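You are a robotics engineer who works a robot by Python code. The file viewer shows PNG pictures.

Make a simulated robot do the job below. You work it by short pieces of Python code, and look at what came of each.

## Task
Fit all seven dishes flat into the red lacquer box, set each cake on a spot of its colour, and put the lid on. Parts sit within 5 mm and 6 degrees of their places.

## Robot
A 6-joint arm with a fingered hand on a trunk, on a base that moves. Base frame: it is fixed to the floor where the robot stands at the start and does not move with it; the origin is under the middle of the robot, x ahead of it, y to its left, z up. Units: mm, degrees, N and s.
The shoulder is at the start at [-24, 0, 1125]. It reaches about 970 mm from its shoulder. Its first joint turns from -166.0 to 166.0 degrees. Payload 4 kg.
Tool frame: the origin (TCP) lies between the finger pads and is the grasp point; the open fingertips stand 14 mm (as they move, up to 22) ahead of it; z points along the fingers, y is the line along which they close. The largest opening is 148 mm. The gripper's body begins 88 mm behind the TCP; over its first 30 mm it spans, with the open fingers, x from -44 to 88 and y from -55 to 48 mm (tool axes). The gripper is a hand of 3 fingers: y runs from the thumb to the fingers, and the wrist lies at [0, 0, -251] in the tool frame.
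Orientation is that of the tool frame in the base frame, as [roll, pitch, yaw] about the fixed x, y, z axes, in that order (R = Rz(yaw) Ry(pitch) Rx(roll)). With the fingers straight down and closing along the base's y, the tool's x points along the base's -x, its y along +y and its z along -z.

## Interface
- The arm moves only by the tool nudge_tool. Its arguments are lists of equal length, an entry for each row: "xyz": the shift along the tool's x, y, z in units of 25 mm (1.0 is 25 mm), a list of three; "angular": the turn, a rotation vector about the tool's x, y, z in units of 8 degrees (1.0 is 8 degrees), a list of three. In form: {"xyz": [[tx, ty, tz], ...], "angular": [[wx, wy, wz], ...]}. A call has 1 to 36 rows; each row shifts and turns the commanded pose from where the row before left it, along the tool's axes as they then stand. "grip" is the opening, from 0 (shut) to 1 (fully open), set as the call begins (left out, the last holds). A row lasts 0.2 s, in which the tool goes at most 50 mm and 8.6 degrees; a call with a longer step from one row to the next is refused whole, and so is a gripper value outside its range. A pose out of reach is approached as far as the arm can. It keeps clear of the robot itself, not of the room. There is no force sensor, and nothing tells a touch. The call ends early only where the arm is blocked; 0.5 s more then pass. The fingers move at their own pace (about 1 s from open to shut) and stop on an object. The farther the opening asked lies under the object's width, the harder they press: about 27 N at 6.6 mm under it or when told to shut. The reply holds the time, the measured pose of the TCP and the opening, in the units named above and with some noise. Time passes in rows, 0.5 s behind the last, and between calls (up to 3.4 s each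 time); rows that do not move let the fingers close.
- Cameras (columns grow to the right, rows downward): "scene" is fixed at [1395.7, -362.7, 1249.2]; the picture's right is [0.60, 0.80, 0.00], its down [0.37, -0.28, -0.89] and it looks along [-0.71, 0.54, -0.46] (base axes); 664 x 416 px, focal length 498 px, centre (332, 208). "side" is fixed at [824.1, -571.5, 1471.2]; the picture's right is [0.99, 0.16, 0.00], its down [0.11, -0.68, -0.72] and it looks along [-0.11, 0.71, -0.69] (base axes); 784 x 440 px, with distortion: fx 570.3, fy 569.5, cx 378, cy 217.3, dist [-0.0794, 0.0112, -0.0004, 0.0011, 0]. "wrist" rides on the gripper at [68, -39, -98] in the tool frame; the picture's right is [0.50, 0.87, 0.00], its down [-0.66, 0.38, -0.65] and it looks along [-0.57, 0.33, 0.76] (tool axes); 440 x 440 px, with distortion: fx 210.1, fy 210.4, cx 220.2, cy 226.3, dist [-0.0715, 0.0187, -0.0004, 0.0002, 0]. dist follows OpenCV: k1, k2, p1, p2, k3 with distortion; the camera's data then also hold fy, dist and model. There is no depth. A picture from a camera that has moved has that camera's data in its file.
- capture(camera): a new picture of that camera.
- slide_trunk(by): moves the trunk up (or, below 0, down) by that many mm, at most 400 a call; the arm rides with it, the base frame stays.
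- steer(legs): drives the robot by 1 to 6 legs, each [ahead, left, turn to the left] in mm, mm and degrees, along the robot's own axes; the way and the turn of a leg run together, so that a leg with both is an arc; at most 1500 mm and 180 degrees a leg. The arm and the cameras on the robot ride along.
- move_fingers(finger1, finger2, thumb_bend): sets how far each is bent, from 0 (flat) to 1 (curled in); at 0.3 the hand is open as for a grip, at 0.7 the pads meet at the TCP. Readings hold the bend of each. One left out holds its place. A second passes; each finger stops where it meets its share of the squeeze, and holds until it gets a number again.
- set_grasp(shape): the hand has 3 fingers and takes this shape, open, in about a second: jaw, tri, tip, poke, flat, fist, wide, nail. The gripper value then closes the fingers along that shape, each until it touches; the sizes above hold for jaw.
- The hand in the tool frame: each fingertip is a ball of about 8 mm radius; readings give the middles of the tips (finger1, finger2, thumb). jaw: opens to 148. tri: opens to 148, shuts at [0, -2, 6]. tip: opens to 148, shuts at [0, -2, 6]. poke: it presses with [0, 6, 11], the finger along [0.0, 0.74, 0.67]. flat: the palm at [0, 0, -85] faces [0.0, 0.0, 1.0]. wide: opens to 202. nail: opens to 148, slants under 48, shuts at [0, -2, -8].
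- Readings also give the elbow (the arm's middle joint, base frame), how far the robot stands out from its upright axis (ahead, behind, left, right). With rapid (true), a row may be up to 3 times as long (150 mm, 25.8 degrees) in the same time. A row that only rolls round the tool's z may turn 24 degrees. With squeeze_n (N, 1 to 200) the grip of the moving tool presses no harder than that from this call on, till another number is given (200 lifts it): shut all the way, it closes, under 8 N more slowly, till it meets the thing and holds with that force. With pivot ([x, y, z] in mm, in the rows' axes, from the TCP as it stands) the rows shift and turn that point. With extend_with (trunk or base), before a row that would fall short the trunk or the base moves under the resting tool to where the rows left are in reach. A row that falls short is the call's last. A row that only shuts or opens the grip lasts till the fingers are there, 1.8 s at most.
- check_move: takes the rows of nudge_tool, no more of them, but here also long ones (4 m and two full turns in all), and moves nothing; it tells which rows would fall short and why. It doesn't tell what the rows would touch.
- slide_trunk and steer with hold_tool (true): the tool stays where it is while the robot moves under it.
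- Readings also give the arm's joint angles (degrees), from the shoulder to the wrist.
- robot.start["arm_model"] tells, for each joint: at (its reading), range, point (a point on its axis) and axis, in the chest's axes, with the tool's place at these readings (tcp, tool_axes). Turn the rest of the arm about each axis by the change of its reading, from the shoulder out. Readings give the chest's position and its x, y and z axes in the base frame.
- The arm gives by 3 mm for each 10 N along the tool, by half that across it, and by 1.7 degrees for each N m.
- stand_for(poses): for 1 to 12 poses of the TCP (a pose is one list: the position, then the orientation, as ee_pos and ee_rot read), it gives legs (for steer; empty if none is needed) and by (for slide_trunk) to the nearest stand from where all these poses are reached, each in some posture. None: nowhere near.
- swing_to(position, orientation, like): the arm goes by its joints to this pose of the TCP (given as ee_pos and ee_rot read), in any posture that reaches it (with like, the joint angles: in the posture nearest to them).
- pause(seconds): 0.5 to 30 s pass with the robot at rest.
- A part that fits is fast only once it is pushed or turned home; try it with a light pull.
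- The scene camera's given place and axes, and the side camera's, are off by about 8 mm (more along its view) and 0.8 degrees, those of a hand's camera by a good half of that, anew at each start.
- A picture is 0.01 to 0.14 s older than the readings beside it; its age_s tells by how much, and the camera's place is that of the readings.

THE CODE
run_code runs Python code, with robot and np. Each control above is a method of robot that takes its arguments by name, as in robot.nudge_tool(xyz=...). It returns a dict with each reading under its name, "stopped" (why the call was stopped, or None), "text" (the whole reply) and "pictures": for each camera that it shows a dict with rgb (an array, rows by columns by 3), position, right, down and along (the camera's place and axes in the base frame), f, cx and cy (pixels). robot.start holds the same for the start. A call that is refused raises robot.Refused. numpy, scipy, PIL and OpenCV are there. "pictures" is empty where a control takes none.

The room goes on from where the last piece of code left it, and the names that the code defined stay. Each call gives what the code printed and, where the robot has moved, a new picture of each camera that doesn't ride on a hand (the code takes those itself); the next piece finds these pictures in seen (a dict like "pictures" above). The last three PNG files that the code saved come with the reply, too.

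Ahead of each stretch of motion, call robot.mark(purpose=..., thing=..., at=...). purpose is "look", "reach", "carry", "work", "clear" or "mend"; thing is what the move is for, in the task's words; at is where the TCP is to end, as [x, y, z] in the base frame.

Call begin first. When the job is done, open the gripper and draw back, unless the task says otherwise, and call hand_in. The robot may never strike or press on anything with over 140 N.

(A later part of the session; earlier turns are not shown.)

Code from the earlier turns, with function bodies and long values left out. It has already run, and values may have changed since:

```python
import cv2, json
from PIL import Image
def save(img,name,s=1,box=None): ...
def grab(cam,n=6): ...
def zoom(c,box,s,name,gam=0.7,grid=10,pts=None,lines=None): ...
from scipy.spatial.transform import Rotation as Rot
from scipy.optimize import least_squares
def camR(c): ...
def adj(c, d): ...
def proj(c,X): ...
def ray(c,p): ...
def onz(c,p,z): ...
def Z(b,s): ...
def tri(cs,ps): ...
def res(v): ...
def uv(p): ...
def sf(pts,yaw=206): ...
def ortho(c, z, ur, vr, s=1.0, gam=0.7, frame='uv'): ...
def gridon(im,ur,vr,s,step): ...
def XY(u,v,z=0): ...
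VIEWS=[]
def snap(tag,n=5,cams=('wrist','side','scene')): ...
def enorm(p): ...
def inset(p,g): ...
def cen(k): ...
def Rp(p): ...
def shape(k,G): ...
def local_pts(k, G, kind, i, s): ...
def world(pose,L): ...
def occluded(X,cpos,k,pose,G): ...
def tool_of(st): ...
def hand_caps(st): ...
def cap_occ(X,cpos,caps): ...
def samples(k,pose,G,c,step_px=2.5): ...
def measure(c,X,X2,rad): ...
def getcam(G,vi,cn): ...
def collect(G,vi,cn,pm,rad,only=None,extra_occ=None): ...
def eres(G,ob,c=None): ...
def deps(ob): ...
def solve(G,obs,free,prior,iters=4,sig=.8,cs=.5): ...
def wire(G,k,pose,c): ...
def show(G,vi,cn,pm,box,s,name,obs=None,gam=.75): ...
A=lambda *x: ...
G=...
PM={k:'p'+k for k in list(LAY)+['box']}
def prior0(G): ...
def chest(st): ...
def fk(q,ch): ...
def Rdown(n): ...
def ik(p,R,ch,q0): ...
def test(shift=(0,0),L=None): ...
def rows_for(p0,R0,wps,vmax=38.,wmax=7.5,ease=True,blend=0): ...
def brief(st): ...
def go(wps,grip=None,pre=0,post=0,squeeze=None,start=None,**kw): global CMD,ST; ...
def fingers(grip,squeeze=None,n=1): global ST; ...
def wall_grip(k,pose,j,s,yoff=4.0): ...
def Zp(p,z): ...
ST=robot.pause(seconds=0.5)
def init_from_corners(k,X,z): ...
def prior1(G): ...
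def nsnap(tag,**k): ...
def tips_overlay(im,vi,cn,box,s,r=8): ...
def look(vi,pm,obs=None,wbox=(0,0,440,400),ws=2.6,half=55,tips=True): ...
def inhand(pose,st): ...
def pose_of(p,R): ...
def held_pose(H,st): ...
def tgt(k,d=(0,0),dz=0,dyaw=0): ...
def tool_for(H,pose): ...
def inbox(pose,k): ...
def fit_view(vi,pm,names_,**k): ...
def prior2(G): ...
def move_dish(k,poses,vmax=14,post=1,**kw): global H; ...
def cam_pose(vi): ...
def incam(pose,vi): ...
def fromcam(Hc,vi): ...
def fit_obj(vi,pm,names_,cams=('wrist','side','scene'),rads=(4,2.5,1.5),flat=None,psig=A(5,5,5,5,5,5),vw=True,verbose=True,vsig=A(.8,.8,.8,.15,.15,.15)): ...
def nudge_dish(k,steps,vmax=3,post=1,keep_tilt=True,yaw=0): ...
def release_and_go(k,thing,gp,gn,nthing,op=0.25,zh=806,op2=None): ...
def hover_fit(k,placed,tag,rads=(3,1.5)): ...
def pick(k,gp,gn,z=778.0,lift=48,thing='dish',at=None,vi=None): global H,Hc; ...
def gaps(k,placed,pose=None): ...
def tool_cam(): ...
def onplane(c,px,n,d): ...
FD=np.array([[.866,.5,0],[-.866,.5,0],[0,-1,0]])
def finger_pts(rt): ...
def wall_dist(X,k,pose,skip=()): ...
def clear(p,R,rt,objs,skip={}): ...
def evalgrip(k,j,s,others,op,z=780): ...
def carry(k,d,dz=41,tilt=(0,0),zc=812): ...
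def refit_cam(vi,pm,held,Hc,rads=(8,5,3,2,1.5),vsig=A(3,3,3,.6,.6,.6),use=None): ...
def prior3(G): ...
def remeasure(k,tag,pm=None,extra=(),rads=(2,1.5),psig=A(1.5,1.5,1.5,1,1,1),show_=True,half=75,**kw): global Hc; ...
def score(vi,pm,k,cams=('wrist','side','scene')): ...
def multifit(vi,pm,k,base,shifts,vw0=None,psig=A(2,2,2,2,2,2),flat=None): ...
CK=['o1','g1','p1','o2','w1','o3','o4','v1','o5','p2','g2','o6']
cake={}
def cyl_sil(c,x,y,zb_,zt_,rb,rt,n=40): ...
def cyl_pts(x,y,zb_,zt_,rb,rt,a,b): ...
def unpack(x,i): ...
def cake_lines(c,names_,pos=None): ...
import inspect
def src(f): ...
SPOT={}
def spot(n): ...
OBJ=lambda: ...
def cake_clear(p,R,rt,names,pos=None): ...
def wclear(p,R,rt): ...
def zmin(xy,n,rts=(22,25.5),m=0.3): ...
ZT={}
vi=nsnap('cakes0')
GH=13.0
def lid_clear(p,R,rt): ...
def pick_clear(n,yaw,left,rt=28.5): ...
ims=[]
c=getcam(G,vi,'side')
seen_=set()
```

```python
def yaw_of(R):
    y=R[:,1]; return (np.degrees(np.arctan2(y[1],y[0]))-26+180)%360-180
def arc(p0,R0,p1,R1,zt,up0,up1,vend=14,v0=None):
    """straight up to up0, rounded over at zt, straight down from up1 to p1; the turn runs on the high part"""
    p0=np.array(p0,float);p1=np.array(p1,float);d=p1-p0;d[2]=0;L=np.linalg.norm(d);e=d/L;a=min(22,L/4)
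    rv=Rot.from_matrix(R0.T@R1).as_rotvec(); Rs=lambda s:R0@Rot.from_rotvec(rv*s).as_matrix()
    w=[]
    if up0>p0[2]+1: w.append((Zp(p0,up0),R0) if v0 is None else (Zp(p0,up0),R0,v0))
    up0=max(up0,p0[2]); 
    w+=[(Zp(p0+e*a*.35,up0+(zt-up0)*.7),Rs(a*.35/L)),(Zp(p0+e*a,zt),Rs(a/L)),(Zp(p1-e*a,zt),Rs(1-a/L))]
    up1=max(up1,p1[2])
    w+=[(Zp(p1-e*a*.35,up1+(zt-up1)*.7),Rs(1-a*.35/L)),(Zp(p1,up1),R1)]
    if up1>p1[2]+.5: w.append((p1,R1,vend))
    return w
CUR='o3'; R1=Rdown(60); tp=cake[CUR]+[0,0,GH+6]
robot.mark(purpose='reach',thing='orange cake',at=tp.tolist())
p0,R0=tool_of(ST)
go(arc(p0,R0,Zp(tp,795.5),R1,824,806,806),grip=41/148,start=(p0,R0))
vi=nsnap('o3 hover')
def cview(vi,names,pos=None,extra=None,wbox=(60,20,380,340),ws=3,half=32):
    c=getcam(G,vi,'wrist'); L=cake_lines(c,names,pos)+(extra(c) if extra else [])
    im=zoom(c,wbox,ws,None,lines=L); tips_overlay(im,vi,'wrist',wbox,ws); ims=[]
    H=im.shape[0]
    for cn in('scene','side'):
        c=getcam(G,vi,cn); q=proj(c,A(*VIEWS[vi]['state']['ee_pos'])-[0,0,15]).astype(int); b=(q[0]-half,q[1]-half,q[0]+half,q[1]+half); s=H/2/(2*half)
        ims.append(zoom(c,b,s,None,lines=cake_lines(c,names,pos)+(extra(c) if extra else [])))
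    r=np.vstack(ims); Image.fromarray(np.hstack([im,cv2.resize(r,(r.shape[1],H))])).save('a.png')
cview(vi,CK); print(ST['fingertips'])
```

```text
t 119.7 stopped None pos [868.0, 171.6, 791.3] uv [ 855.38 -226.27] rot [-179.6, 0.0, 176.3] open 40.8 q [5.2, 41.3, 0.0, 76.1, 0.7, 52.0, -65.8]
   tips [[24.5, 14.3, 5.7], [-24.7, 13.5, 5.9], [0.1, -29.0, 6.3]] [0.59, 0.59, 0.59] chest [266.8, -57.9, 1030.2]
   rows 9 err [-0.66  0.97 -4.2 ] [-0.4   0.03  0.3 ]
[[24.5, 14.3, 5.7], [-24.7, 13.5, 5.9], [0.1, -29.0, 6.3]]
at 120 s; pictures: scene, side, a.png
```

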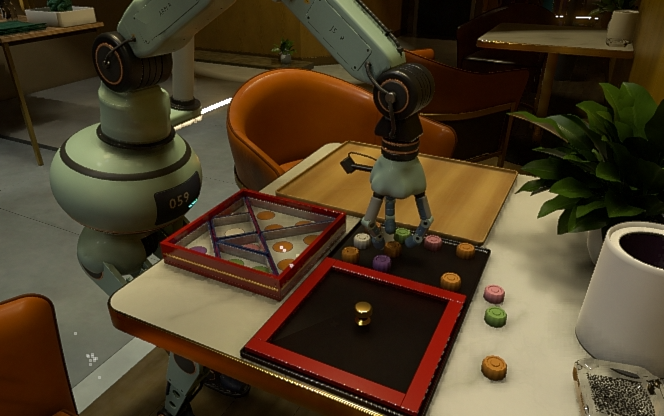

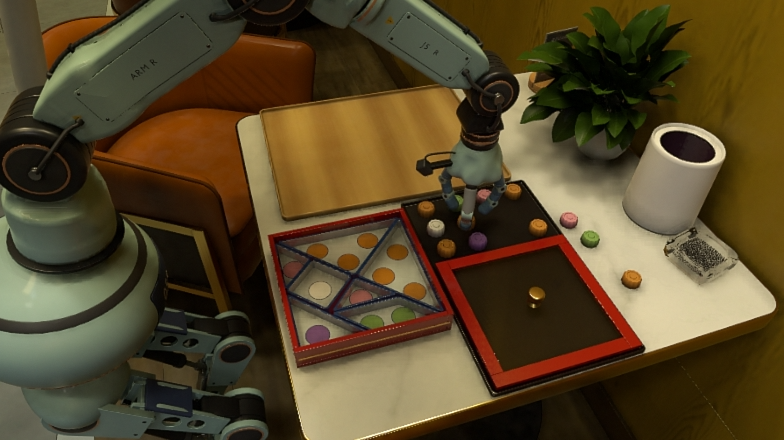

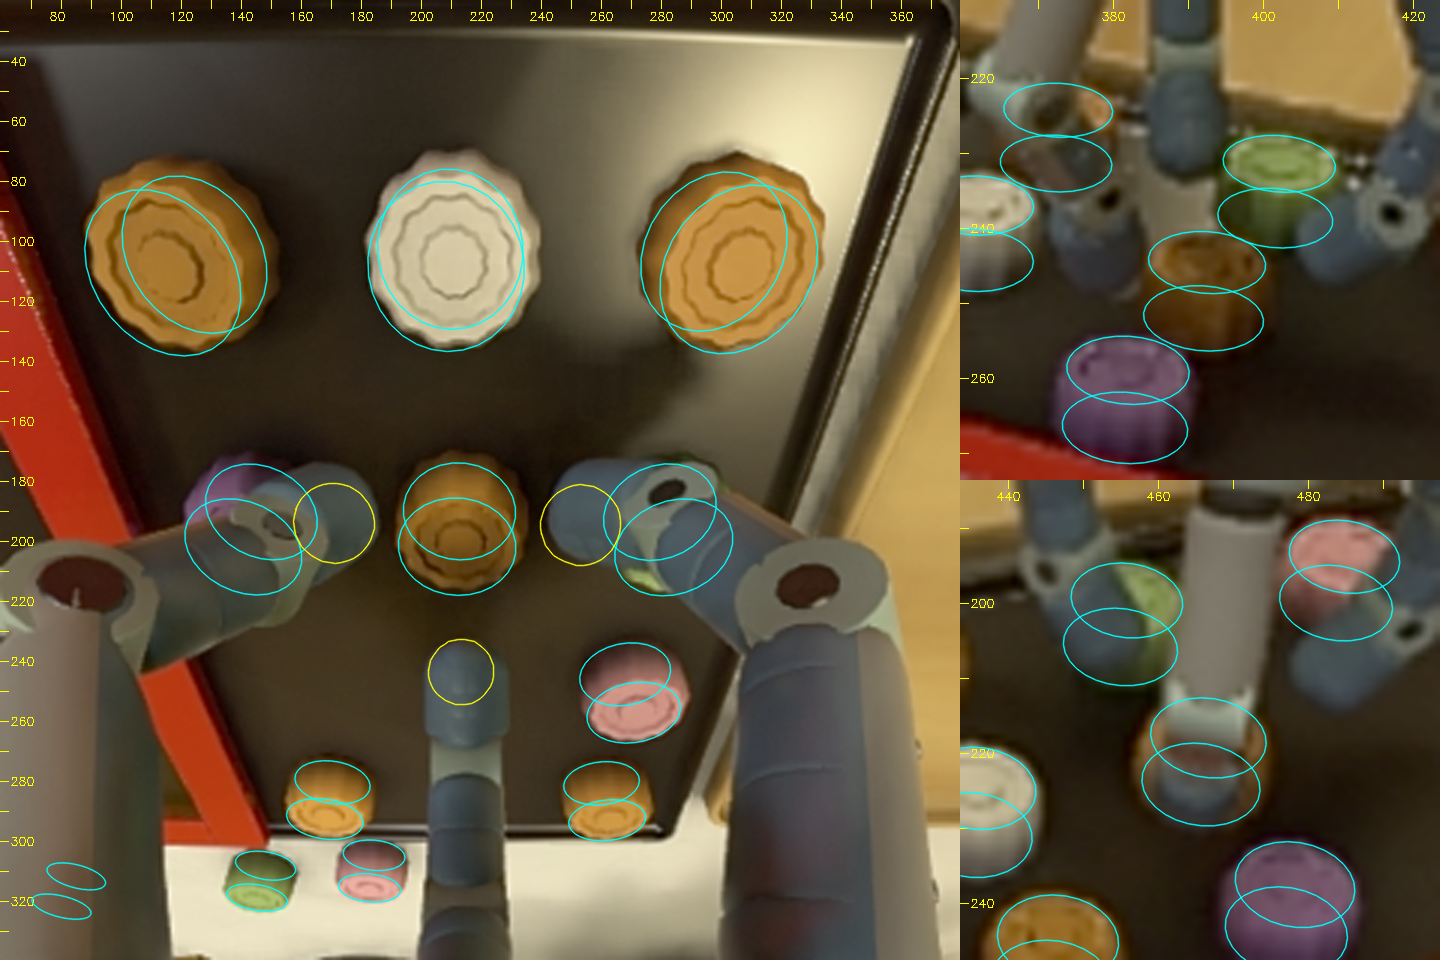

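```python
from scipy.ndimage import map_coordinates, gaussian_filter
from scipy.spatial import ConvexHull
CS=A(14.5,15.6,14.2,15.5)  # r bottom, r mid, r top, h
NA=72; AA=np.linspace(0,2*np.pi,NA,endpoint=False)
def cake_rings(p,cs,Rc=np.eye(3)):
    rb,rm,rt,h=cs; pr=[(rb,0),(rm,.2*h),(rm,.8*h),(rt,h)]
    return p+np.vstack([np.c_[r*np.cos(AA),r*np.sin(AA),np.full(NA,z)] for r,z in pr])@Rc.T
def sil(c,p,cs,Rc=np.eye(3),n=48):
    Q=proj(c,cake_rings(p,cs,Rc)); a=np.linspace(0,2*np.pi,n,endpoint=False); N=np.c_[np.cos(a),np.sin(a)]
    i=(Q@N.T).argmax(0); return Q[i],N,i
def edge_meas(c,Q,N,rad,sg=.6):
    if 'sm' not in c: c['sm']=np.stack([gaussian_filter(np.sqrt(c['rgb'][...,k].astype(float)),sg) for k in range(3)],-1)
    t=np.arange(-rad-.5,rad+.51,.25); T=np.c_[-N[:,1],N[:,0]]; v=0
    for s in(-1,0,1):
        P=Q[:,None]+t[None,:,None]*N[:,None]+s*T[:,None]
        v=v+np.stack([map_coordinates(c['sm'][...,k],[P[...,1],P[...,0]],order=1,mode='nearest') for k in range(3)],-1)/3
    g=np.linalg.norm(v[:,4:]-v[:,:-4],axis=-1); j=g.argmax(1); tt=t[2:-2]
    return tt[j],g.max(1)*((j>0)&(j<len(tt)-1))
def finger_mask(vi,c,X,marg=1.5):
    "True where the sight line from the camera to X passes a finger"
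    st=VIEWS[vi]['state']; p,R=tool_of(st); f=np.array(st['fingertips']); rt=np.hypot(f[:,0],f[:,1])
    F=p+finger_pts(rt).reshape(-1,3)@R.T; o=c['position']; D=X-o; L=np.linalg.norm(D,axis=1); D=D/L[:,None]
    s=np.clip((F-o)@D.T,0,L[None]+12); d=np.linalg.norm((F-o)[:,None]-s[...,None]*D[None],axis=-1)
    return d.min(0)<9+marg
def cake_obs(vi,cn,p,cs,rad,Rc=np.eye(3),occ=None):
    c=getcam(G,vi,cn); c0=VIEWS[vi][cn]
    if 'sm' in c0: c['sm']=c0['sm']
    Q,N,i=sil(c,p,cs,Rc); d,w=edge_meas(c,Q,N,rad); c0['sm']=c['sm']; X=cake_rings(p,cs,Rc)[i]
    H,W_=c['rgb'].shape[:2]; ok=(w>.5)&~finger_mask(vi,c,X)&(Q[:,0]>5)&(Q[:,1]>5)&(Q[:,0]<W_-5)&(Q[:,1]<H-5)
    if occ is not None: ok&=~occ(X,c)
    return dict(c=c,i=i[ok],N=N[ok],m=(Q+N*d[:,None])[ok])
def cake_res(o,p,cs,Rc=np.eye(3)):
    return ((proj(o['c'],cake_rings(p,cs,Rc)[o['i']])-o['m'])*o['N']).sum(1)
names=['o4','w1','o1','o3','o5','o2','p1']; P={n:cake[n].copy() for n in names}; cs=CS.copy()
for rad in(5,3,2):
    ob=[(n,cake_obs(vi,'wrist',P[n],cs,rad)) for n in names]
    def f(x):
        r=[cake_res(o,np.r_[x[4+2*names.index(n):6+2*names.index(n)],P[n][2]],x[:4]) for n,o in ob]
        return np.concatenate(r+[(x[:4]-CS)/A(1,1,1,1.5)])
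    x=least_squares(f,np.r_[cs,np.concatenate([P[n][:2] for n in names])],loss='soft_l1',f_scale=.6).x
    cs=x[:4]
    for j,n in enumerate(names): P[n][:2]=x[4+2*j:6+2*j]
print(cs,{n:np.round(np.array(uv(P[n]))[:2]-np.array(uv(cake[n]))[:2],1) for n in names},[len(o['i']) for n,o in ob])
c=getcam(G,vi,'wrist'); cl=lambda Q:np.vstack([Q,Q[:1]])
zoom(c,(70,50,350,310),4.5,'a.png',lines=[cl(sil(c,P[n],cs)[0]) for n in names],pts=[proj(c,P[n]+[0,0,cs[3]]) for n in names]);
```

```text
[13.17 15.13 13.96 16.02] {'o4': array([-1.9,  2.3]), 'w1': array([-1.7,  1.2]), 'o1': array([-1.7, -0.3]), 'o3': array([-3.1,  0.9]), 'o5': array([-3.6,  1.4]), 'o2': array([-0.6,  0.3]), 'p1': array([-2. ,  0.9])} [46, 47, 45, 46, 39, 43, 41]
at 120 s; pictures: a.png
```

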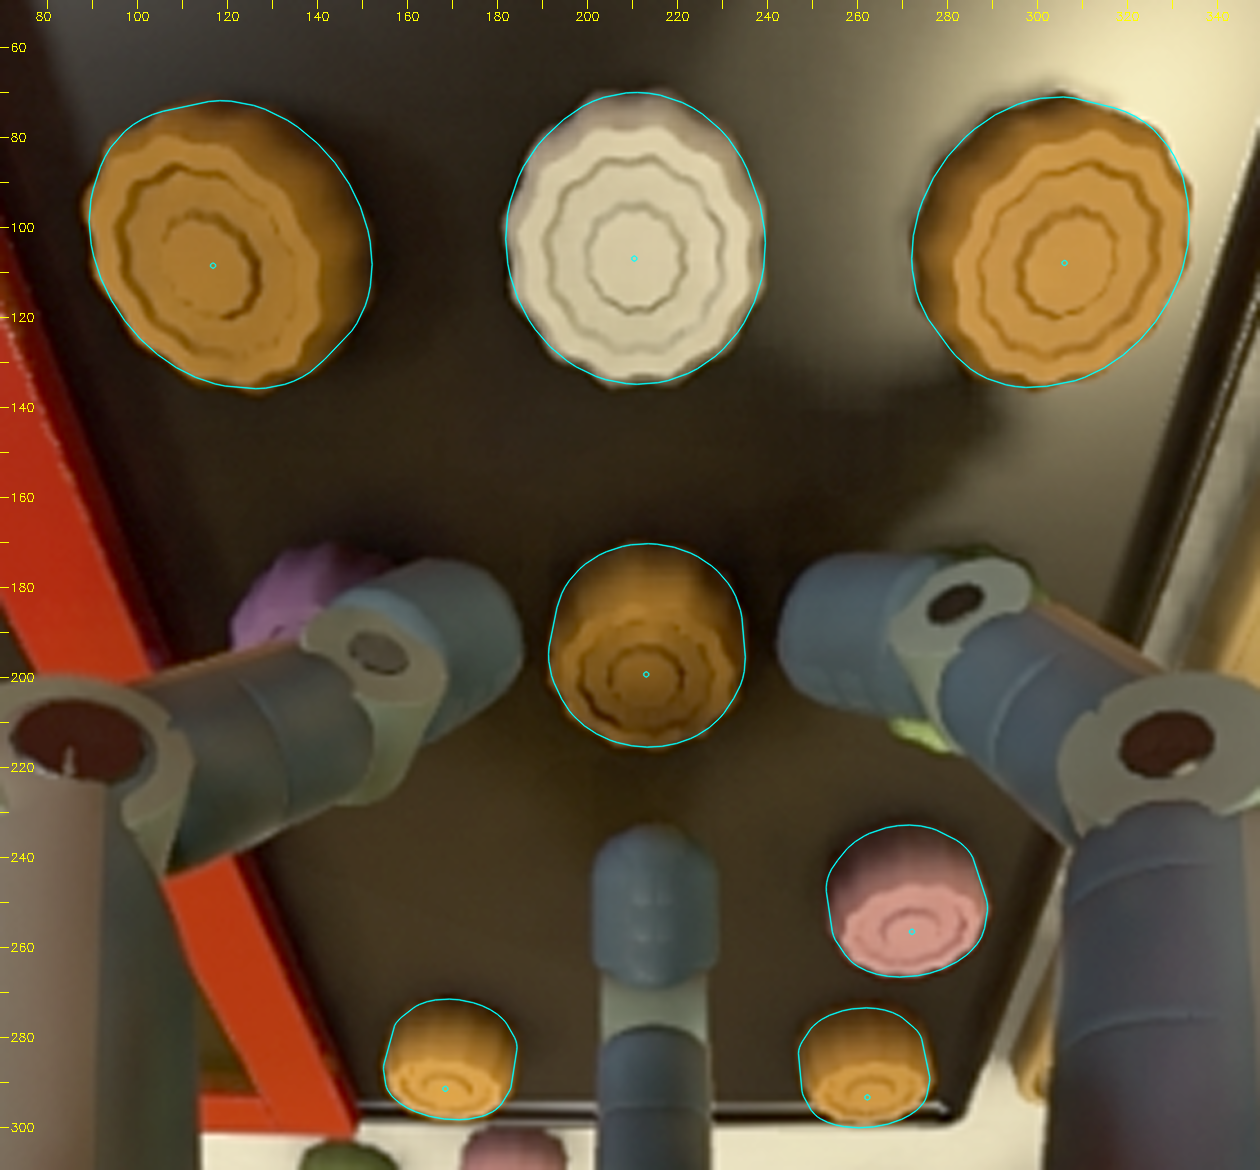

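```python
def fit_view(vi,names,cs,rads=(5,3,2),vsig=A(3,3,3,.5,.5,.5),psig=.5,free_shape=False):
    P={n:cake[n].copy() for n in names}; key='vw%d'%vi; cs=cs.copy(); cs0=cs.copy()
    for rad in rads:
        ob=[(n,cake_obs(vi,'wrist',P[n],cs,rad)) for n in names]
        def f(x):
            G[key]=x[:6]; c=getcam(G,vi,'wrist'); r=[x[:6]/vsig,(x[6:10]-cs0)/(1 if free_shape else .01)]
            for j,(n,o) in enumerate(ob):
                o['c']=c; p=np.r_[x[10+2*j:12+2*j],P[n][2]]
                r+=[cake_res(o,p,x[6:10])/1.5,(p-cake[n])[:2]/psig]
            return np.concatenate(r)
        x=least_squares(f,np.r_[G[key],cs,np.concatenate([P[n][:2] for n in names])],loss='soft_l1',f_scale=1).x; f(x)
        cs=x[6:10]
        for j,n in enumerate(names): P[n][:2]=x[10+2*j:12+2*j]
    return P,cs
P,cs=fit_view(vi,['o4','w1','o1','o3','o5','o2','p1'],cs,free_shape=True)
print('vw',G['vw%d'%vi],cs,{n:np.round(P[n]-cake[n],1)[:2] for n in P})
print(VIEWS[vi]['state']['ee_pos'],VIEWS[vi]['state']['ee_rot'])
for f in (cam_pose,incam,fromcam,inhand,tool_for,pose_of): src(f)
c=getcam(G,vi,'wrist'); print(c['position'], VIEWS[vi]['wrist']['position'])
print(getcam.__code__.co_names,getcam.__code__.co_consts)
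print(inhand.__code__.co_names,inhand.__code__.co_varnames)
zoom(c,(70,50,350,310),4.5,'a.png',lines=[cl(sil(c,P[n],cs)[0]) for n in P],pts=[proj(c,P[n]+[0,0,cs[3]]) for n in P]);
```

```text
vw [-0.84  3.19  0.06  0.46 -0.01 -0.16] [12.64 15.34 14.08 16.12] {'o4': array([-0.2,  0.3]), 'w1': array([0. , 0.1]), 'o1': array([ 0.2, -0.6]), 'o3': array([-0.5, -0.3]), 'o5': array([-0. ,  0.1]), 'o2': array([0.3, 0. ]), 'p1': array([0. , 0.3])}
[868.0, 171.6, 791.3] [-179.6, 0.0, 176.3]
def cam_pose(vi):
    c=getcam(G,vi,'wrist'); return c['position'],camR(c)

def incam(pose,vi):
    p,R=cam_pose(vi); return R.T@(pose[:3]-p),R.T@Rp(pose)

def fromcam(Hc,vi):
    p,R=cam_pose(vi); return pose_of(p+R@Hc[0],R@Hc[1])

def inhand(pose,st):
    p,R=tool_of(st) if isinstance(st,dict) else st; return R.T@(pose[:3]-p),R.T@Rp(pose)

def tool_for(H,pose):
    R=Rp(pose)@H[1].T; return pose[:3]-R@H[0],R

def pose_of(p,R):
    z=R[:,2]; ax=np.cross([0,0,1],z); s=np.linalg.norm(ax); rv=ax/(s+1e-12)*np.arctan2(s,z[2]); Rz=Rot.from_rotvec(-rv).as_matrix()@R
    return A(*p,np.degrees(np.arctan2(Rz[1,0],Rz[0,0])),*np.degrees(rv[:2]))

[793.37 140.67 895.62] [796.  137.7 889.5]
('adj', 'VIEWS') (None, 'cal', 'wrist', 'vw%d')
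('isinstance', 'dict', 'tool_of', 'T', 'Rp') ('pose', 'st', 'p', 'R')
at 120 s; pictures: a.png
```

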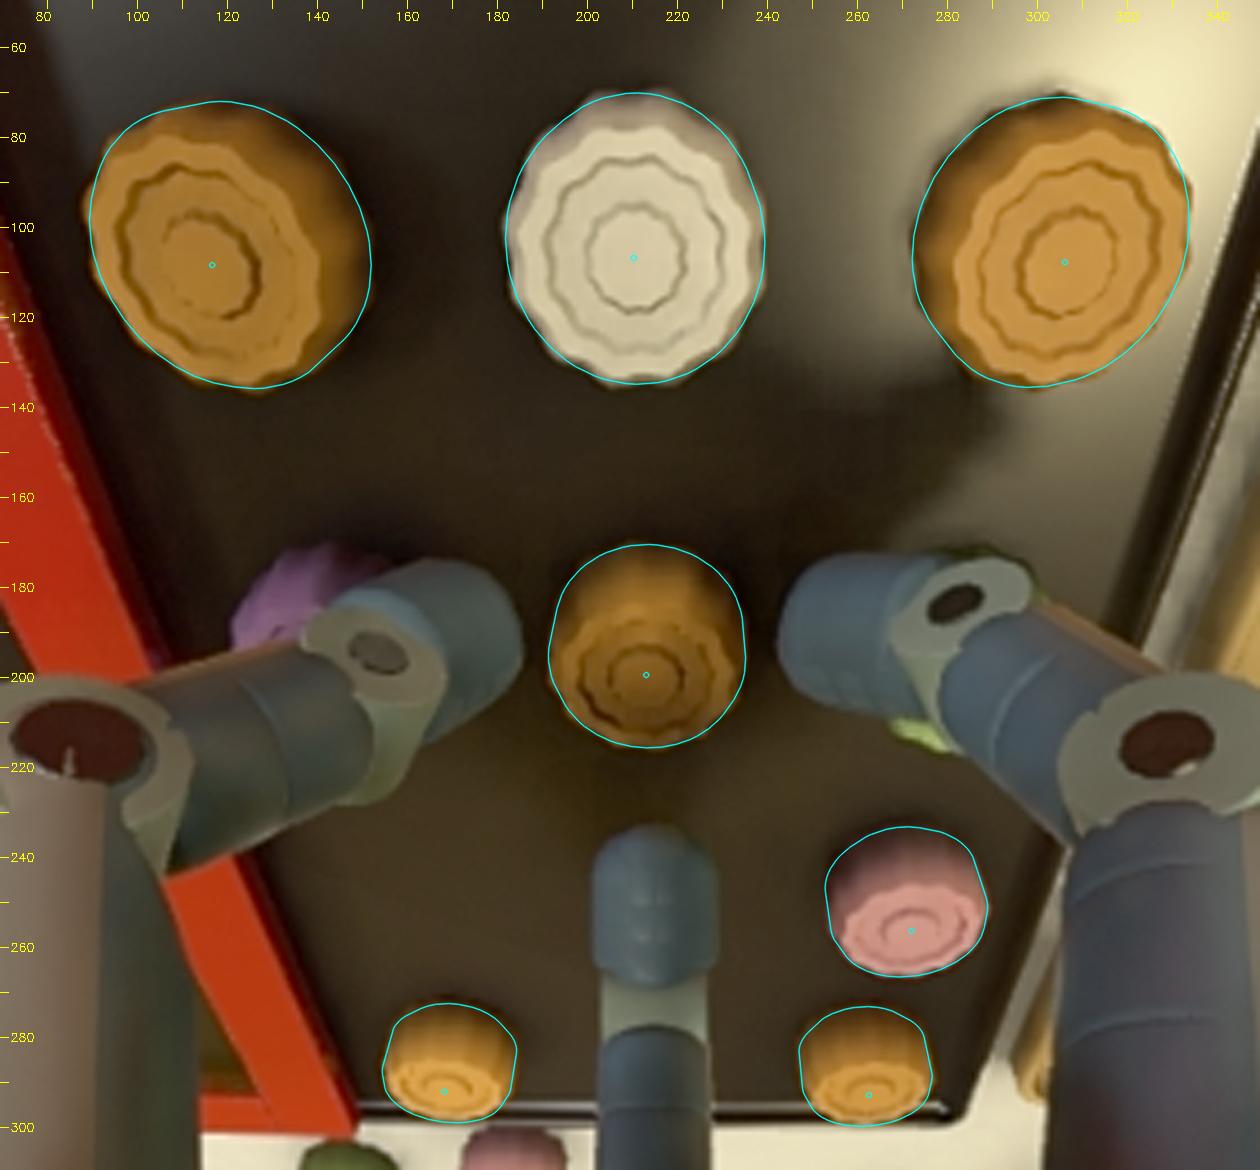

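```python
CS=A(13.0,15.3,14.0,16.0)
def tool_seen(vi):
    key='vw%d'%vi; vw=G[key].copy(); pc,Rc=cam_pose(vi); G[key]=np.zeros(6); pc0,Rc0=cam_pose(vi); G[key]=vw
    p,R=tool_of(VIEWS[vi]['state']); D=Rc@Rc0.T; return pc+D@(p-pc0),D@R
ps,Rs=tool_seen(vi); print('tool seen',ps,uv(ps),'cake in tool',Rs.T@(P['o3']-ps), 'tilt',np.degrees(Rs[:2,2]))
# fixed cameras, previous view (no hand over the cakes)
v0=vi-1
for n in CK:
    p=cake[n].copy()
    for rad in(2,1.5):
        ob=[cake_obs(v0,cn,p,CS,rad) for cn in('side','scene')]
        p=least_squares(lambda x:np.concatenate([cake_res(o,x,CS) for o in ob]),p,loss='soft_l1',f_scale=.3).x
    print(n,np.round(uv(p),1),np.round(p-cake[n],1),[round(float(np.median(cake_res(o,p,CS))),2) for o in ob])
```

```text
tool seen [869.86 171.52 792.71] [ 857.02 -227.16] cake in tool [ 1.45 -0.86 34.89] tilt [-0.39 -0.7 ]
o1 [ 797.6 -176.2] [-0.   0.7 -1.6] [0.43, -0.24]
g1 [ 855.3 -177.2] [-0.3 -0.  -0.7] [0.24, 0.02]
p1 [ 913.2 -177.8] [-0.1 -0.2 -0.3] [0.01, 0.22]
o2 [ 971.5 -177.8] [ 0.1  0.  -0.9] [0.22, 0.1]
w1 [ 797.4 -227.5] [ 0.   0.2 -0.7] [0.02, -0.01]
o3 [ 855.7 -227. ] [-0.   0.4 -1.4] [0.31, -0.09]
o4 [ 797.5 -277.1] [-0.1  0.7 -1.6] [0.03, -0.08]
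v1 [ 855.3 -277.6] [-0.1 -0.2 -0.8] [0.22, 0.02]
o5 [ 971.5 -277.6] [-0.4  0.4 -1.2] [0.21, -0.05]
p2 [1038.7 -271.9] [-0.1 -0.4 -0.4] [-0.0, -0.01]
g2 [1050.5 -324.7] [-0.  -0.2 -0.8] [-0.01, 0.05]
o6 [1067.3 -425.6] [ 0.  -0.3 -0.9] [-0.01, 0.0]
at 120 s; pictures: none, as the robot has not moved
```

```python
for n in CK: cake[n][2]-=0.8
def shift_to(vi,target,R=None,vmax=12,**k):
    "move so that the tool, as the wrist picture places it, comes to target"
    ps,Rs=tool_seen(vi); p0,R0=tool_of(VIEWS[vi]['state'])
    return p0+(np.array(target)-ps),(R0 if R is None else R@Rs.T@R0)
p0,R0=tool_of(ST)
p1,R1=shift_to(vi,P['o3']+[0,0,12.4+6])
go([(Zp(p1,p0[2]-4),R0,12),(p1,R0,12)],start=(p0,R0))
fingers(0.0,squeeze=5,n=1)
vi=nsnap('o3 gripped'); cview(vi,['o3'],wbox=(130,110,300,280),ws=5.5); print(VIEWS[vi]['state']['opening'],VIEWS[vi]['state']['fingertips'])
```

```text
t 120.5 stopped None pos [866.3, 169.5, 774.1] uv [ 852.93 -227.42] rot [-179.6, 0.1, 176.3] open 40.8 q [5.3, 42.5, 0.0, 76.8, 0.8, 50.1, -66.0]
   tips [[24.5, 14.3, 5.7], [-24.7, 13.5, 5.9], [0.1, -29.0, 6.3]] [0.59, 0.59, 0.59] chest [266.8, -57.9, 1030.2]
   rows 2 err [ 0.03 -0.9  -0.73] [-0.01 -0.1   0.  ]
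t 121.7 stopped None pos [866.3, 169.4, 773.9] uv [ 852.89 -227.51] rot [-179.6, 0.1, 176.3] open 23.6 q [5.3, 42.5, 0.0, 76.8, 0.8, 50.1, -66.0]
   tips [[18.3, 10.4, 6.5], [-18.0, 11.3, 6.4], [0.2, -18.2, 5.9]] [0.63, 0.63, 0.64] chest [266.8, -57.9, 1030.2]
23.6 [[18.3, 10.4, 6.5], [-18.0, 11.3, 6.4], [0.2, -18.2, 5.9]]
at 122 s; pictures: scene, side, a.png
```

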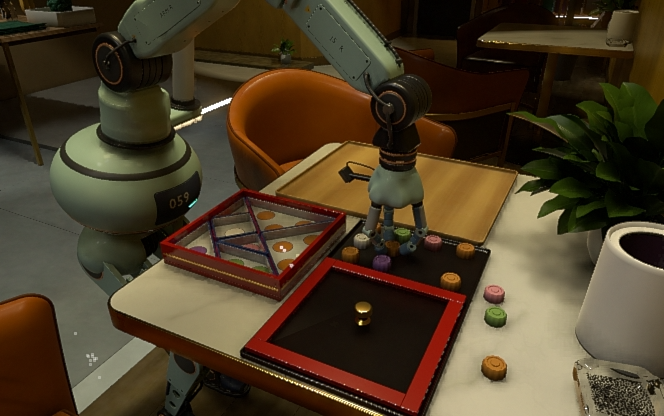

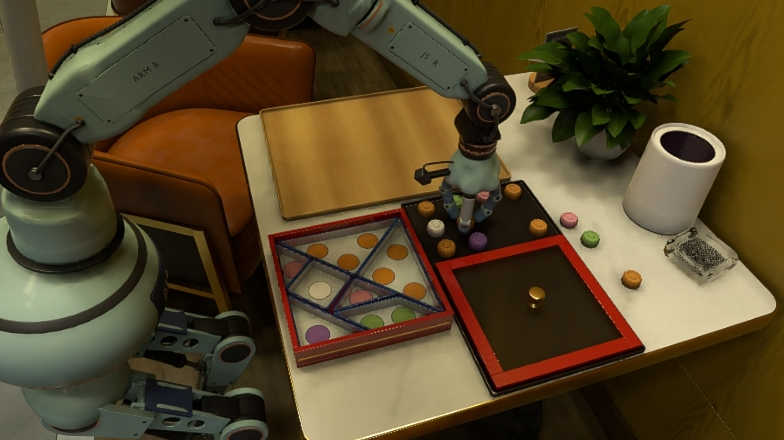

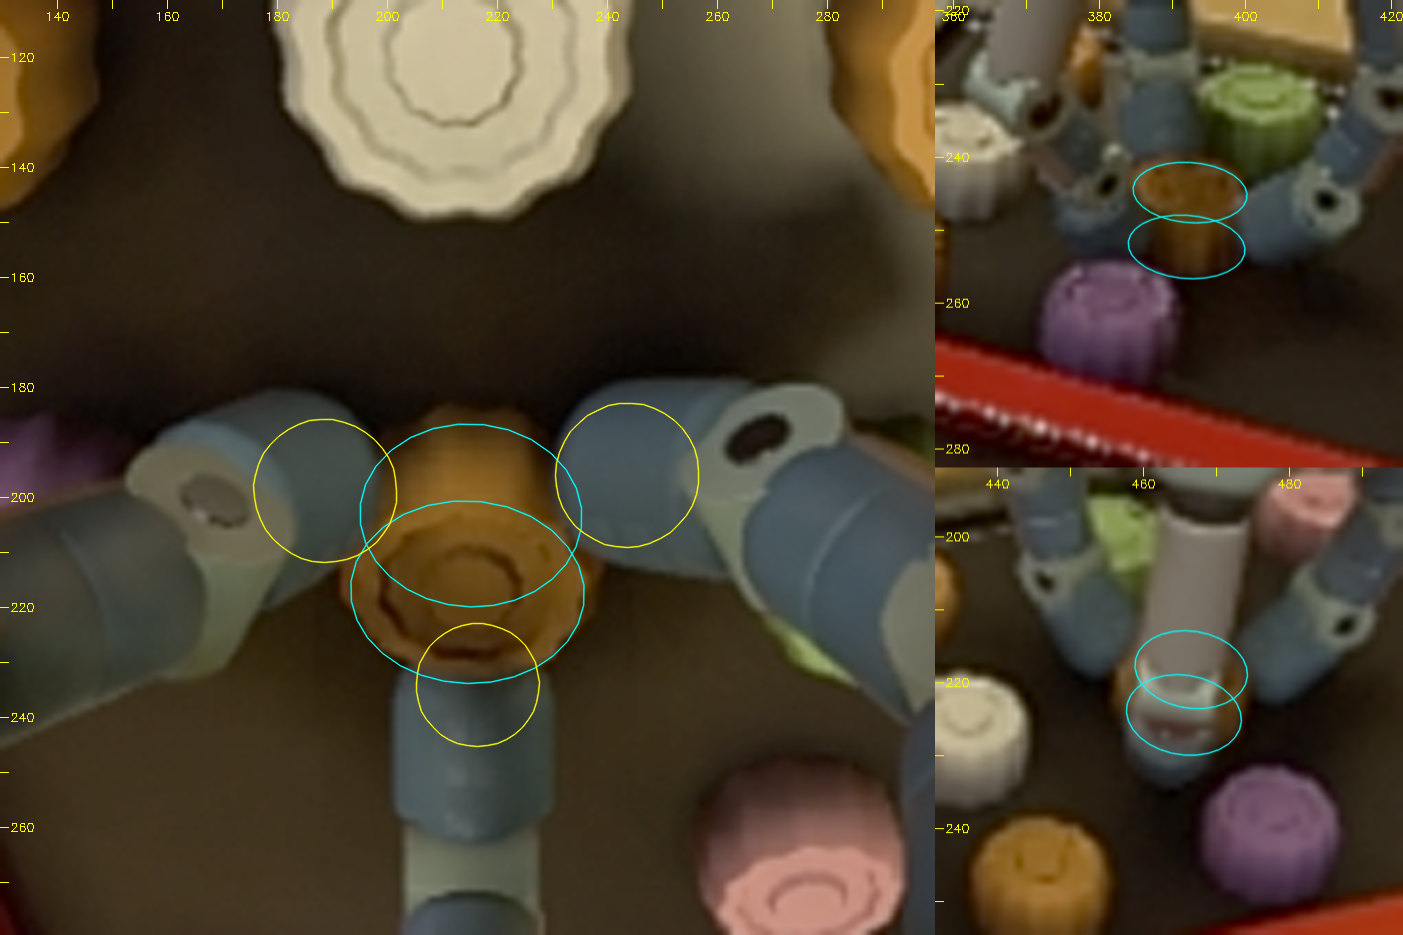

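```python
P2,_=fit_view(vi,['o4','w1','o1','o5','o2','p1'],CS); print('vw',G['vw%d'%vi]); ps,Rs=tool_seen(vi); print('tool seen',ps,uv(ps))
st=VIEWS[vi]['state']; f=np.array(st['fingertips']); rt=np.hypot(f[:,0],f[:,1])
F=ps+finger_pts(rt)@Rs.T
def balls(c,X,r=8.3):
    L=[];a=np.linspace(0,2*np.pi,30)
    for x in X:
        d=x-c['position'];d/=np.linalg.norm(d);e1=np.cross(d,[0,0,1.]);e1/=np.linalg.norm(e1);e2=np.cross(d,e1)
        L.append(proj(c,x+r*(np.cos(a)[:,None]*e1+np.sin(a)[:,None]*e2)))
    return L
X=F[:,[0,7,14]].reshape(-1,3)
c=getcam(G,vi,'wrist'); a=zoom(c,(100,150,330,310),6,'a.png',lines=balls(c,X),gam=.55)
c=getcam(G,vi,'scene'); a=zoom(c,(360,205,425,265),12,None,lines=balls(c,X),gam=.5)
c=getcam(G,vi,'side'); b=zoom(c,(435,180,500,240),12,None,lines=balls(c,X),gam=.5)
Image.fromarray(np.hstack([a,b])).save('c.png')
```

```text
vw [-0.07  1.24  0.08  0.25  0.06 -0.14]
tool seen [866.76 169.69 774.29] [ 853.43 -227.45]
at 122 s; pictures: a.png, c.png
```

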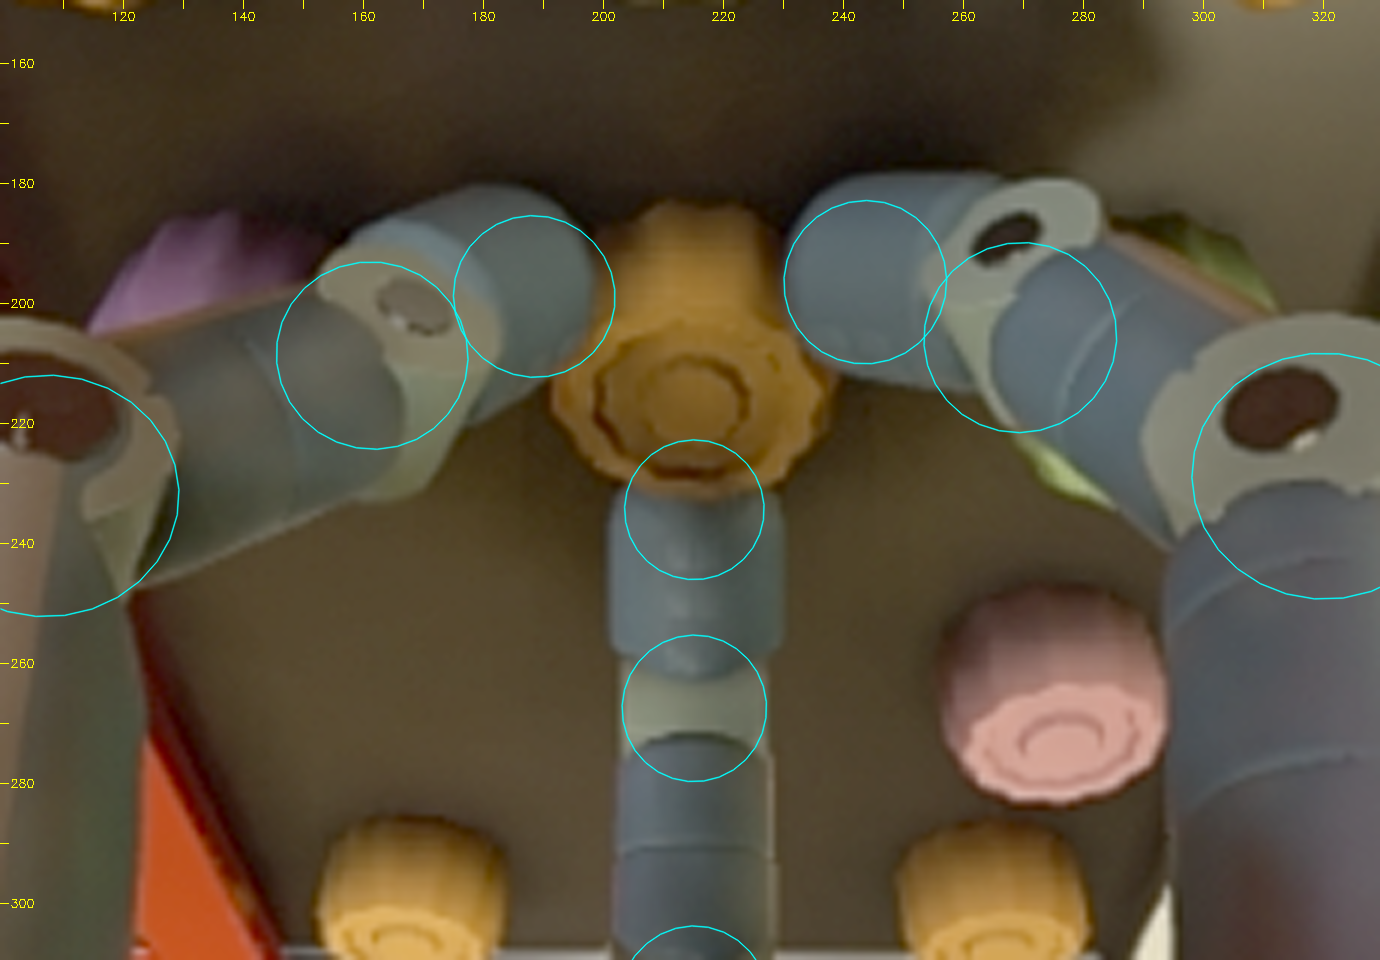

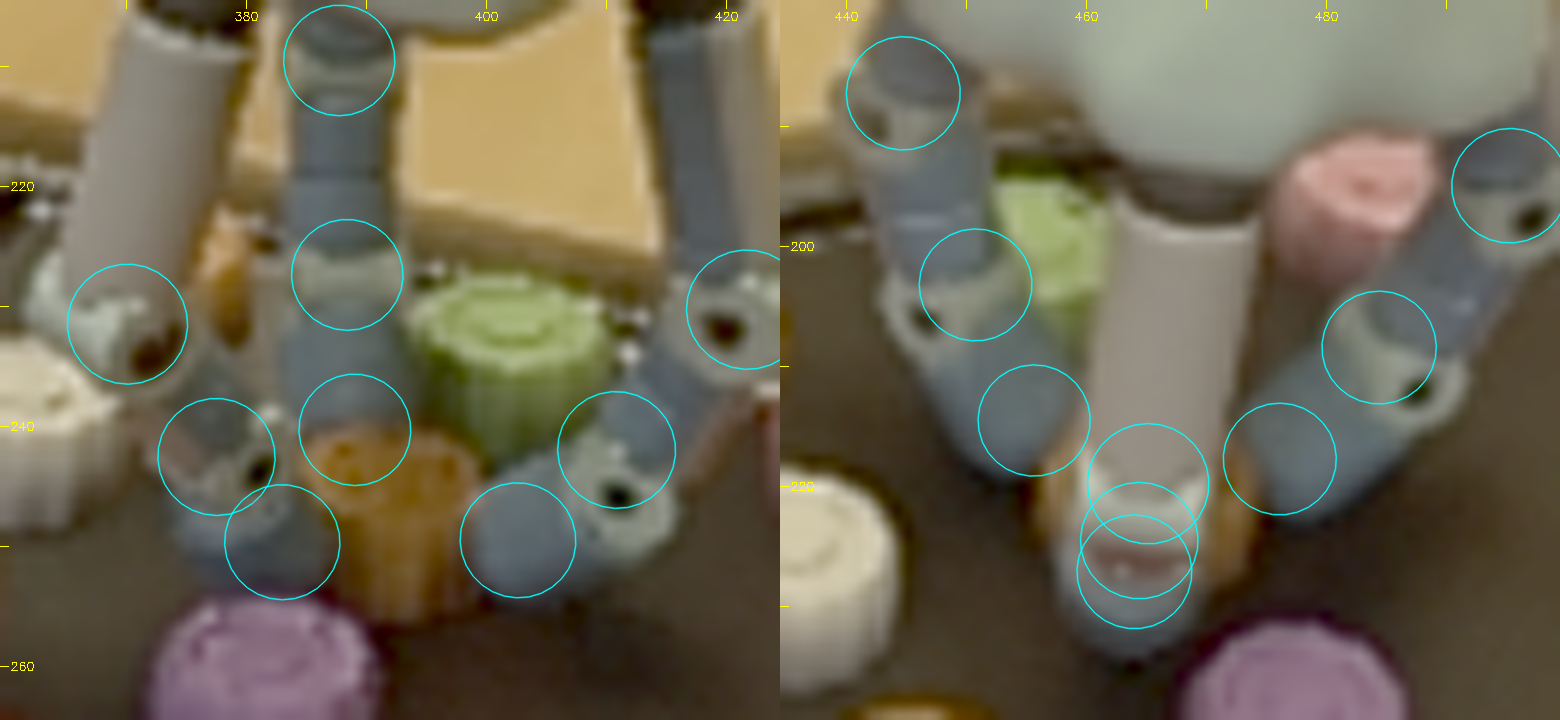

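```python
FDa=np.array(FD); LAT=np.c_[-FDa[:,1],FDa[:,0],np.zeros(3)]
def pinfit(obs,x0):
    def f(x):
        r=[]
        for cn,j,px in obs:
            c=getcam(G,vi,cn); ctr=ps+Rs@(FDa[j]*(rt[j]+x[0])+[0,0,x[1]]); l=Rs@LAT[j]; s=np.sign(l@(c['position']-ctr))
            r.append((proj(c,ctr+s*x[2]*l)-px)*(.5 if cn=='wrist' else 1))
        return np.concatenate(r)
    o=least_squares(f,x0); return o.x,np.round(o.fun,1)
print(pinfit([('wrist',2,(169,200)),('wrist',0,(267,189)),('scene',2,(381,244)),('scene',1,(411,246)),('side',0,(446.5,206)),('side',1,(487.3,212.5))],A(13,-13,8)))
print(pinfit([('wrist',2,(108,217)),('wrist',0,(313,217)),('scene',2,(372.5,233.5)),('scene',1,(420,232)),('side',0,(442,190)),('side',1,(497,198))],A(30,-40,8)))
def test(a,za,rho,k,zk):
    X=np.array([ps+Rs@(FDa[j]*(rt[j]+a+(k-a)*s)+[0,0,za+(zk-za)*s]) for j in range(3) for s in(0,.5,1)])
    c=getcam(G,vi,'wrist'); zoom(c,(130,160,310,290),7,'a.png',lines=balls(c,X,rho),gam=.55)
    c=getcam(G,vi,'scene'); a_=zoom(c,(360,205,425,265),12,None,lines=balls(c,X,rho),gam=.5)
    c=getcam(G,vi,'side'); b=zoom(c,(435,180,500,240),12,None,lines=balls(c,X,rho),gam=.5)
    Image.fromarray(np.hstack([a_,b])).save('c.png')
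test(3,5,8.5,14,-10)
```

```text
(array([ 14.34, -12.83,   9.14]), array([-1.6, -2.4, -1.3,  1.5, -0.6,  1.2, -1.2, -1.2,  0.7, -0.4, -0.1, -0.7]))
(array([ 30.52, -40.23,   7.62]), array([ 2.1,  1.2,  1.5, -0.9,  0.5,  0.1,  0.7,  0.6, -0.2, -0.7,  0.5, -0.2]))
at 122 s; pictures: a.png, c.png
```

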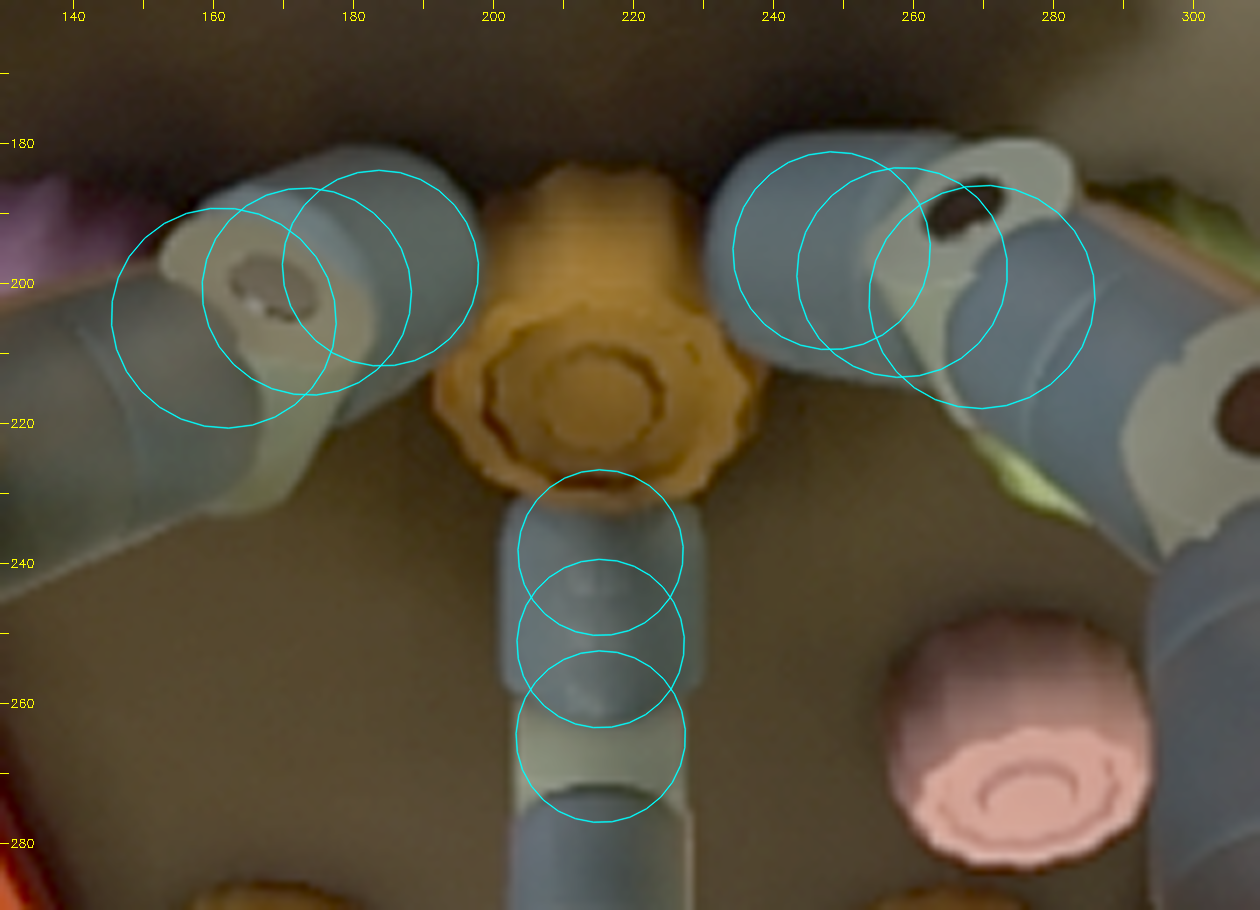

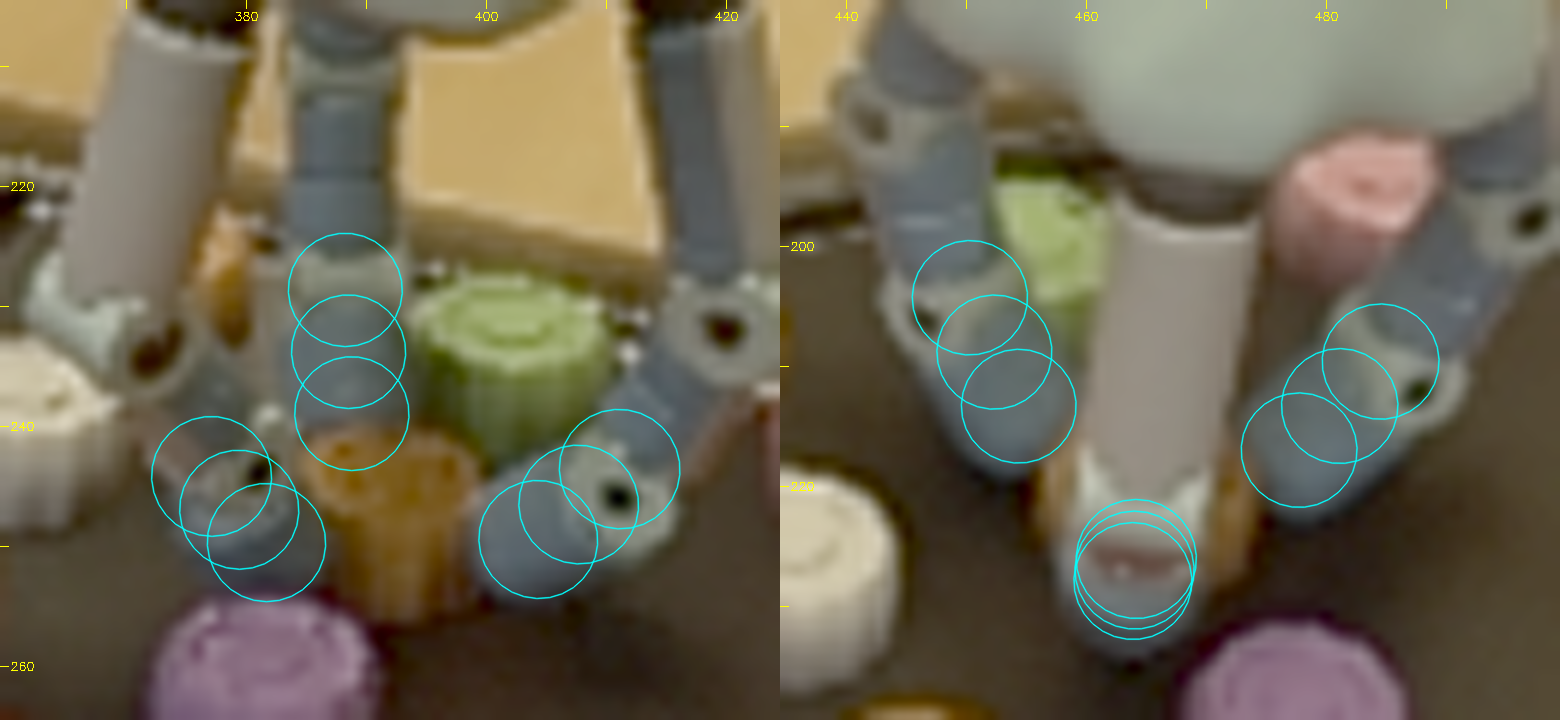

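```python
def finger_pts(rt):
    rt=np.broadcast_to(rt,3); out=[]
    for d,r in zip(FD,rt):
        d=np.array(d); a=d*(r+3)+[0,0,4.5];b=d*(r+14.3)+[0,0,-12.8];c=d*(r+30.5)+[0,0,-40.2]
        out.append(np.vstack([np.linspace(a,b,12),np.linspace(b,c,8)[1:]]))
    return np.array(out)
RHO=9.8
def wclear(p,R,rt): return min(v.min() for v in clear(p,R,rt,OBJ()).values())+8.3-RHO
def circ(f):
    f=np.array(f)[:,:2]; c=np.linalg.solve(2*(f[1:]-f[0]),(f[1:]**2).sum(1)-(f[0]**2).sum()); return c,np.linalg.norm(f[0]-c)
def held(vi,z0,zsig=.7,rads=(4,2.5,2),show_=True):
    "bottom middle of the held cake in the tool frame"
    ps,Rs=tool_seen(vi); c0,r0=circ(VIEWS[vi]['state']['fingertips']); h0=np.r_[c0,z0]; h=h0.copy(); Rc=Rs@np.diag([1,-1,-1.])
    for rad in rads:
        o=cake_obs(vi,'wrist',ps+Rs@h,CS,rad,Rc)
        h=least_squares(lambda x:np.r_[cake_res(o,ps+Rs@x,CS,Rc)/1.5,(x-h0)/A(1.5,1.5,zsig)],h,loss='soft_l1',f_scale=.7).x
    print('tips centre',np.round(c0,1),round(r0,1),'picture',np.round(h,1),len(o['i']))
    if show_:
        c=getcam(G,vi,'wrist'); return h,zoom(c,(165,165,265,250),7,None,gam=.55,lines=[cl(sil(c,ps+Rs@h,CS,Rc)[0])]+[proj(c,ps+Rs@(h+[0,0,-16])+np.c_[5.8*np.cos(AA),5.8*np.sin(AA),0*AA]@Rc.T)],pts=list(o['m']))
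    return h,None
def finger_mask(vi,c,X,marg=1.0):
    st=VIEWS[vi]['state']; p,R=tool_seen(vi); f=np.array(st['fingertips']); rt=np.hypot(f[:,0],f[:,1])
    F=p+finger_pts(rt).reshape(-1,3)@R.T; o=c['position']; D=X-o; L=np.linalg.norm(D,axis=1); D=D/L[:,None]
    s=np.clip((F-o)@D.T,0,L[None]+1); d=np.linalg.norm((F-o)[:,None]-s[...,None]*D[None],axis=-1)
    return d.min(0)<RHO+marg
H,im=held(vi,17.3); Image.fromarray(im).save('a.png')
def zrel(xy,n,hz,rts,m=0.3):
    R=Rdown(n); lo,hi=763.1+hz+.5,815
    ok=lambda z:min(wclear(np.r_[xy,z],R,rt) for rt in rts)>=m
    if ok(lo): return lo
    for i in range(7):
        z=(lo+hi)/2
        if ok(z): hi=z
        else: lo=z
    return hi
def plan_rel(s,ns,h,rts=(24,),lam=1.0,verbose=True,offs=(1,2)):
    best=None; sp=spot(s)
    for n in ns:
        R=Rdown(n)
        for o in [np.zeros(2)]+[r*A(np.cos(a),np.sin(a)) for r in offs for a in np.radians(26+np.arange(0,360,45))]:
            xy=sp[:2]+o-(R@h)[:2]; z=zrel(xy,n,h[2],rts); J=z+lam*o@o
            if best is None or J<best[0]: best=(J,n,o,xy,z)
    J,n,o,xy,z=best
    if verbose: print(s,'yaw',n,'offset uv',np.round(Rot.from_euler('z',-26,degrees=True).as_matrix()[:2,:2]@o,1),'TCP z',round(z,1),'fall',round(z-h[2]-763.1,1))
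    return n,np.r_[xy,z],o
h0=A(0,0,19)
for s,ns in dict(LB0=[85,90,95],LB1=[85,90,95],LB2=[85,90,95],LA0=[-5,0,5],LA1=[0],LA2=[-5,0,5],P0=[25,30,35],P1=[25,30,35],Q0=[30,45,60,75],M0=[40,45,50],SA0=[55,60,65],SB0=[0,30,60,90]).items(): plan_rel(s,ns,h0)
plan_rel('LB1',[90],H)
```

```text
tips centre [-0.1  2. ] 20.2 picture [-0.1  0.5 17.1] 24
LB0 yaw 90 offset uv [-0.7 -0.7] TCP z 793.5 fall 11.4
LB1 yaw 90 offset uv [-0.  1.] TCP z 785.4 fall 3.3
LB2 yaw 90 offset uv [-0. -1.] TCP z 794.0 fall 11.9
LA0 yaw 0 offset uv [-1. -0.] TCP z 794.0 fall 11.9
LA1 yaw 0 offset uv [ 1. -0.] TCP z 785.6 fall 3.5
LA2 yaw 0 offset uv [-1. -0.] TCP z 794.0 fall 11.9
P0 yaw 25 offset uv [0. 0.] TCP z 795.5 fall 13.4
P1 yaw 25 offset uv [0. 0.] TCP z 795.5 fall 13.4
Q0 yaw 30 offset uv [-0.  1.] TCP z 788.9 fall 6.8
M0 yaw 45 offset uv [0.7 0.7] TCP z 792.5 fall 10.4
SA0 yaw 60 offset uv [ 2. -0.] TCP z 797.8 fall 15.7
SB0 yaw 0 offset uv [0. 0.] TCP z 795.5 fall 13.4
LB1 yaw 90 offset uv [-0.  1.] TCP z 786.3 fall 6.1
at 122 s; pictures: a.png
```

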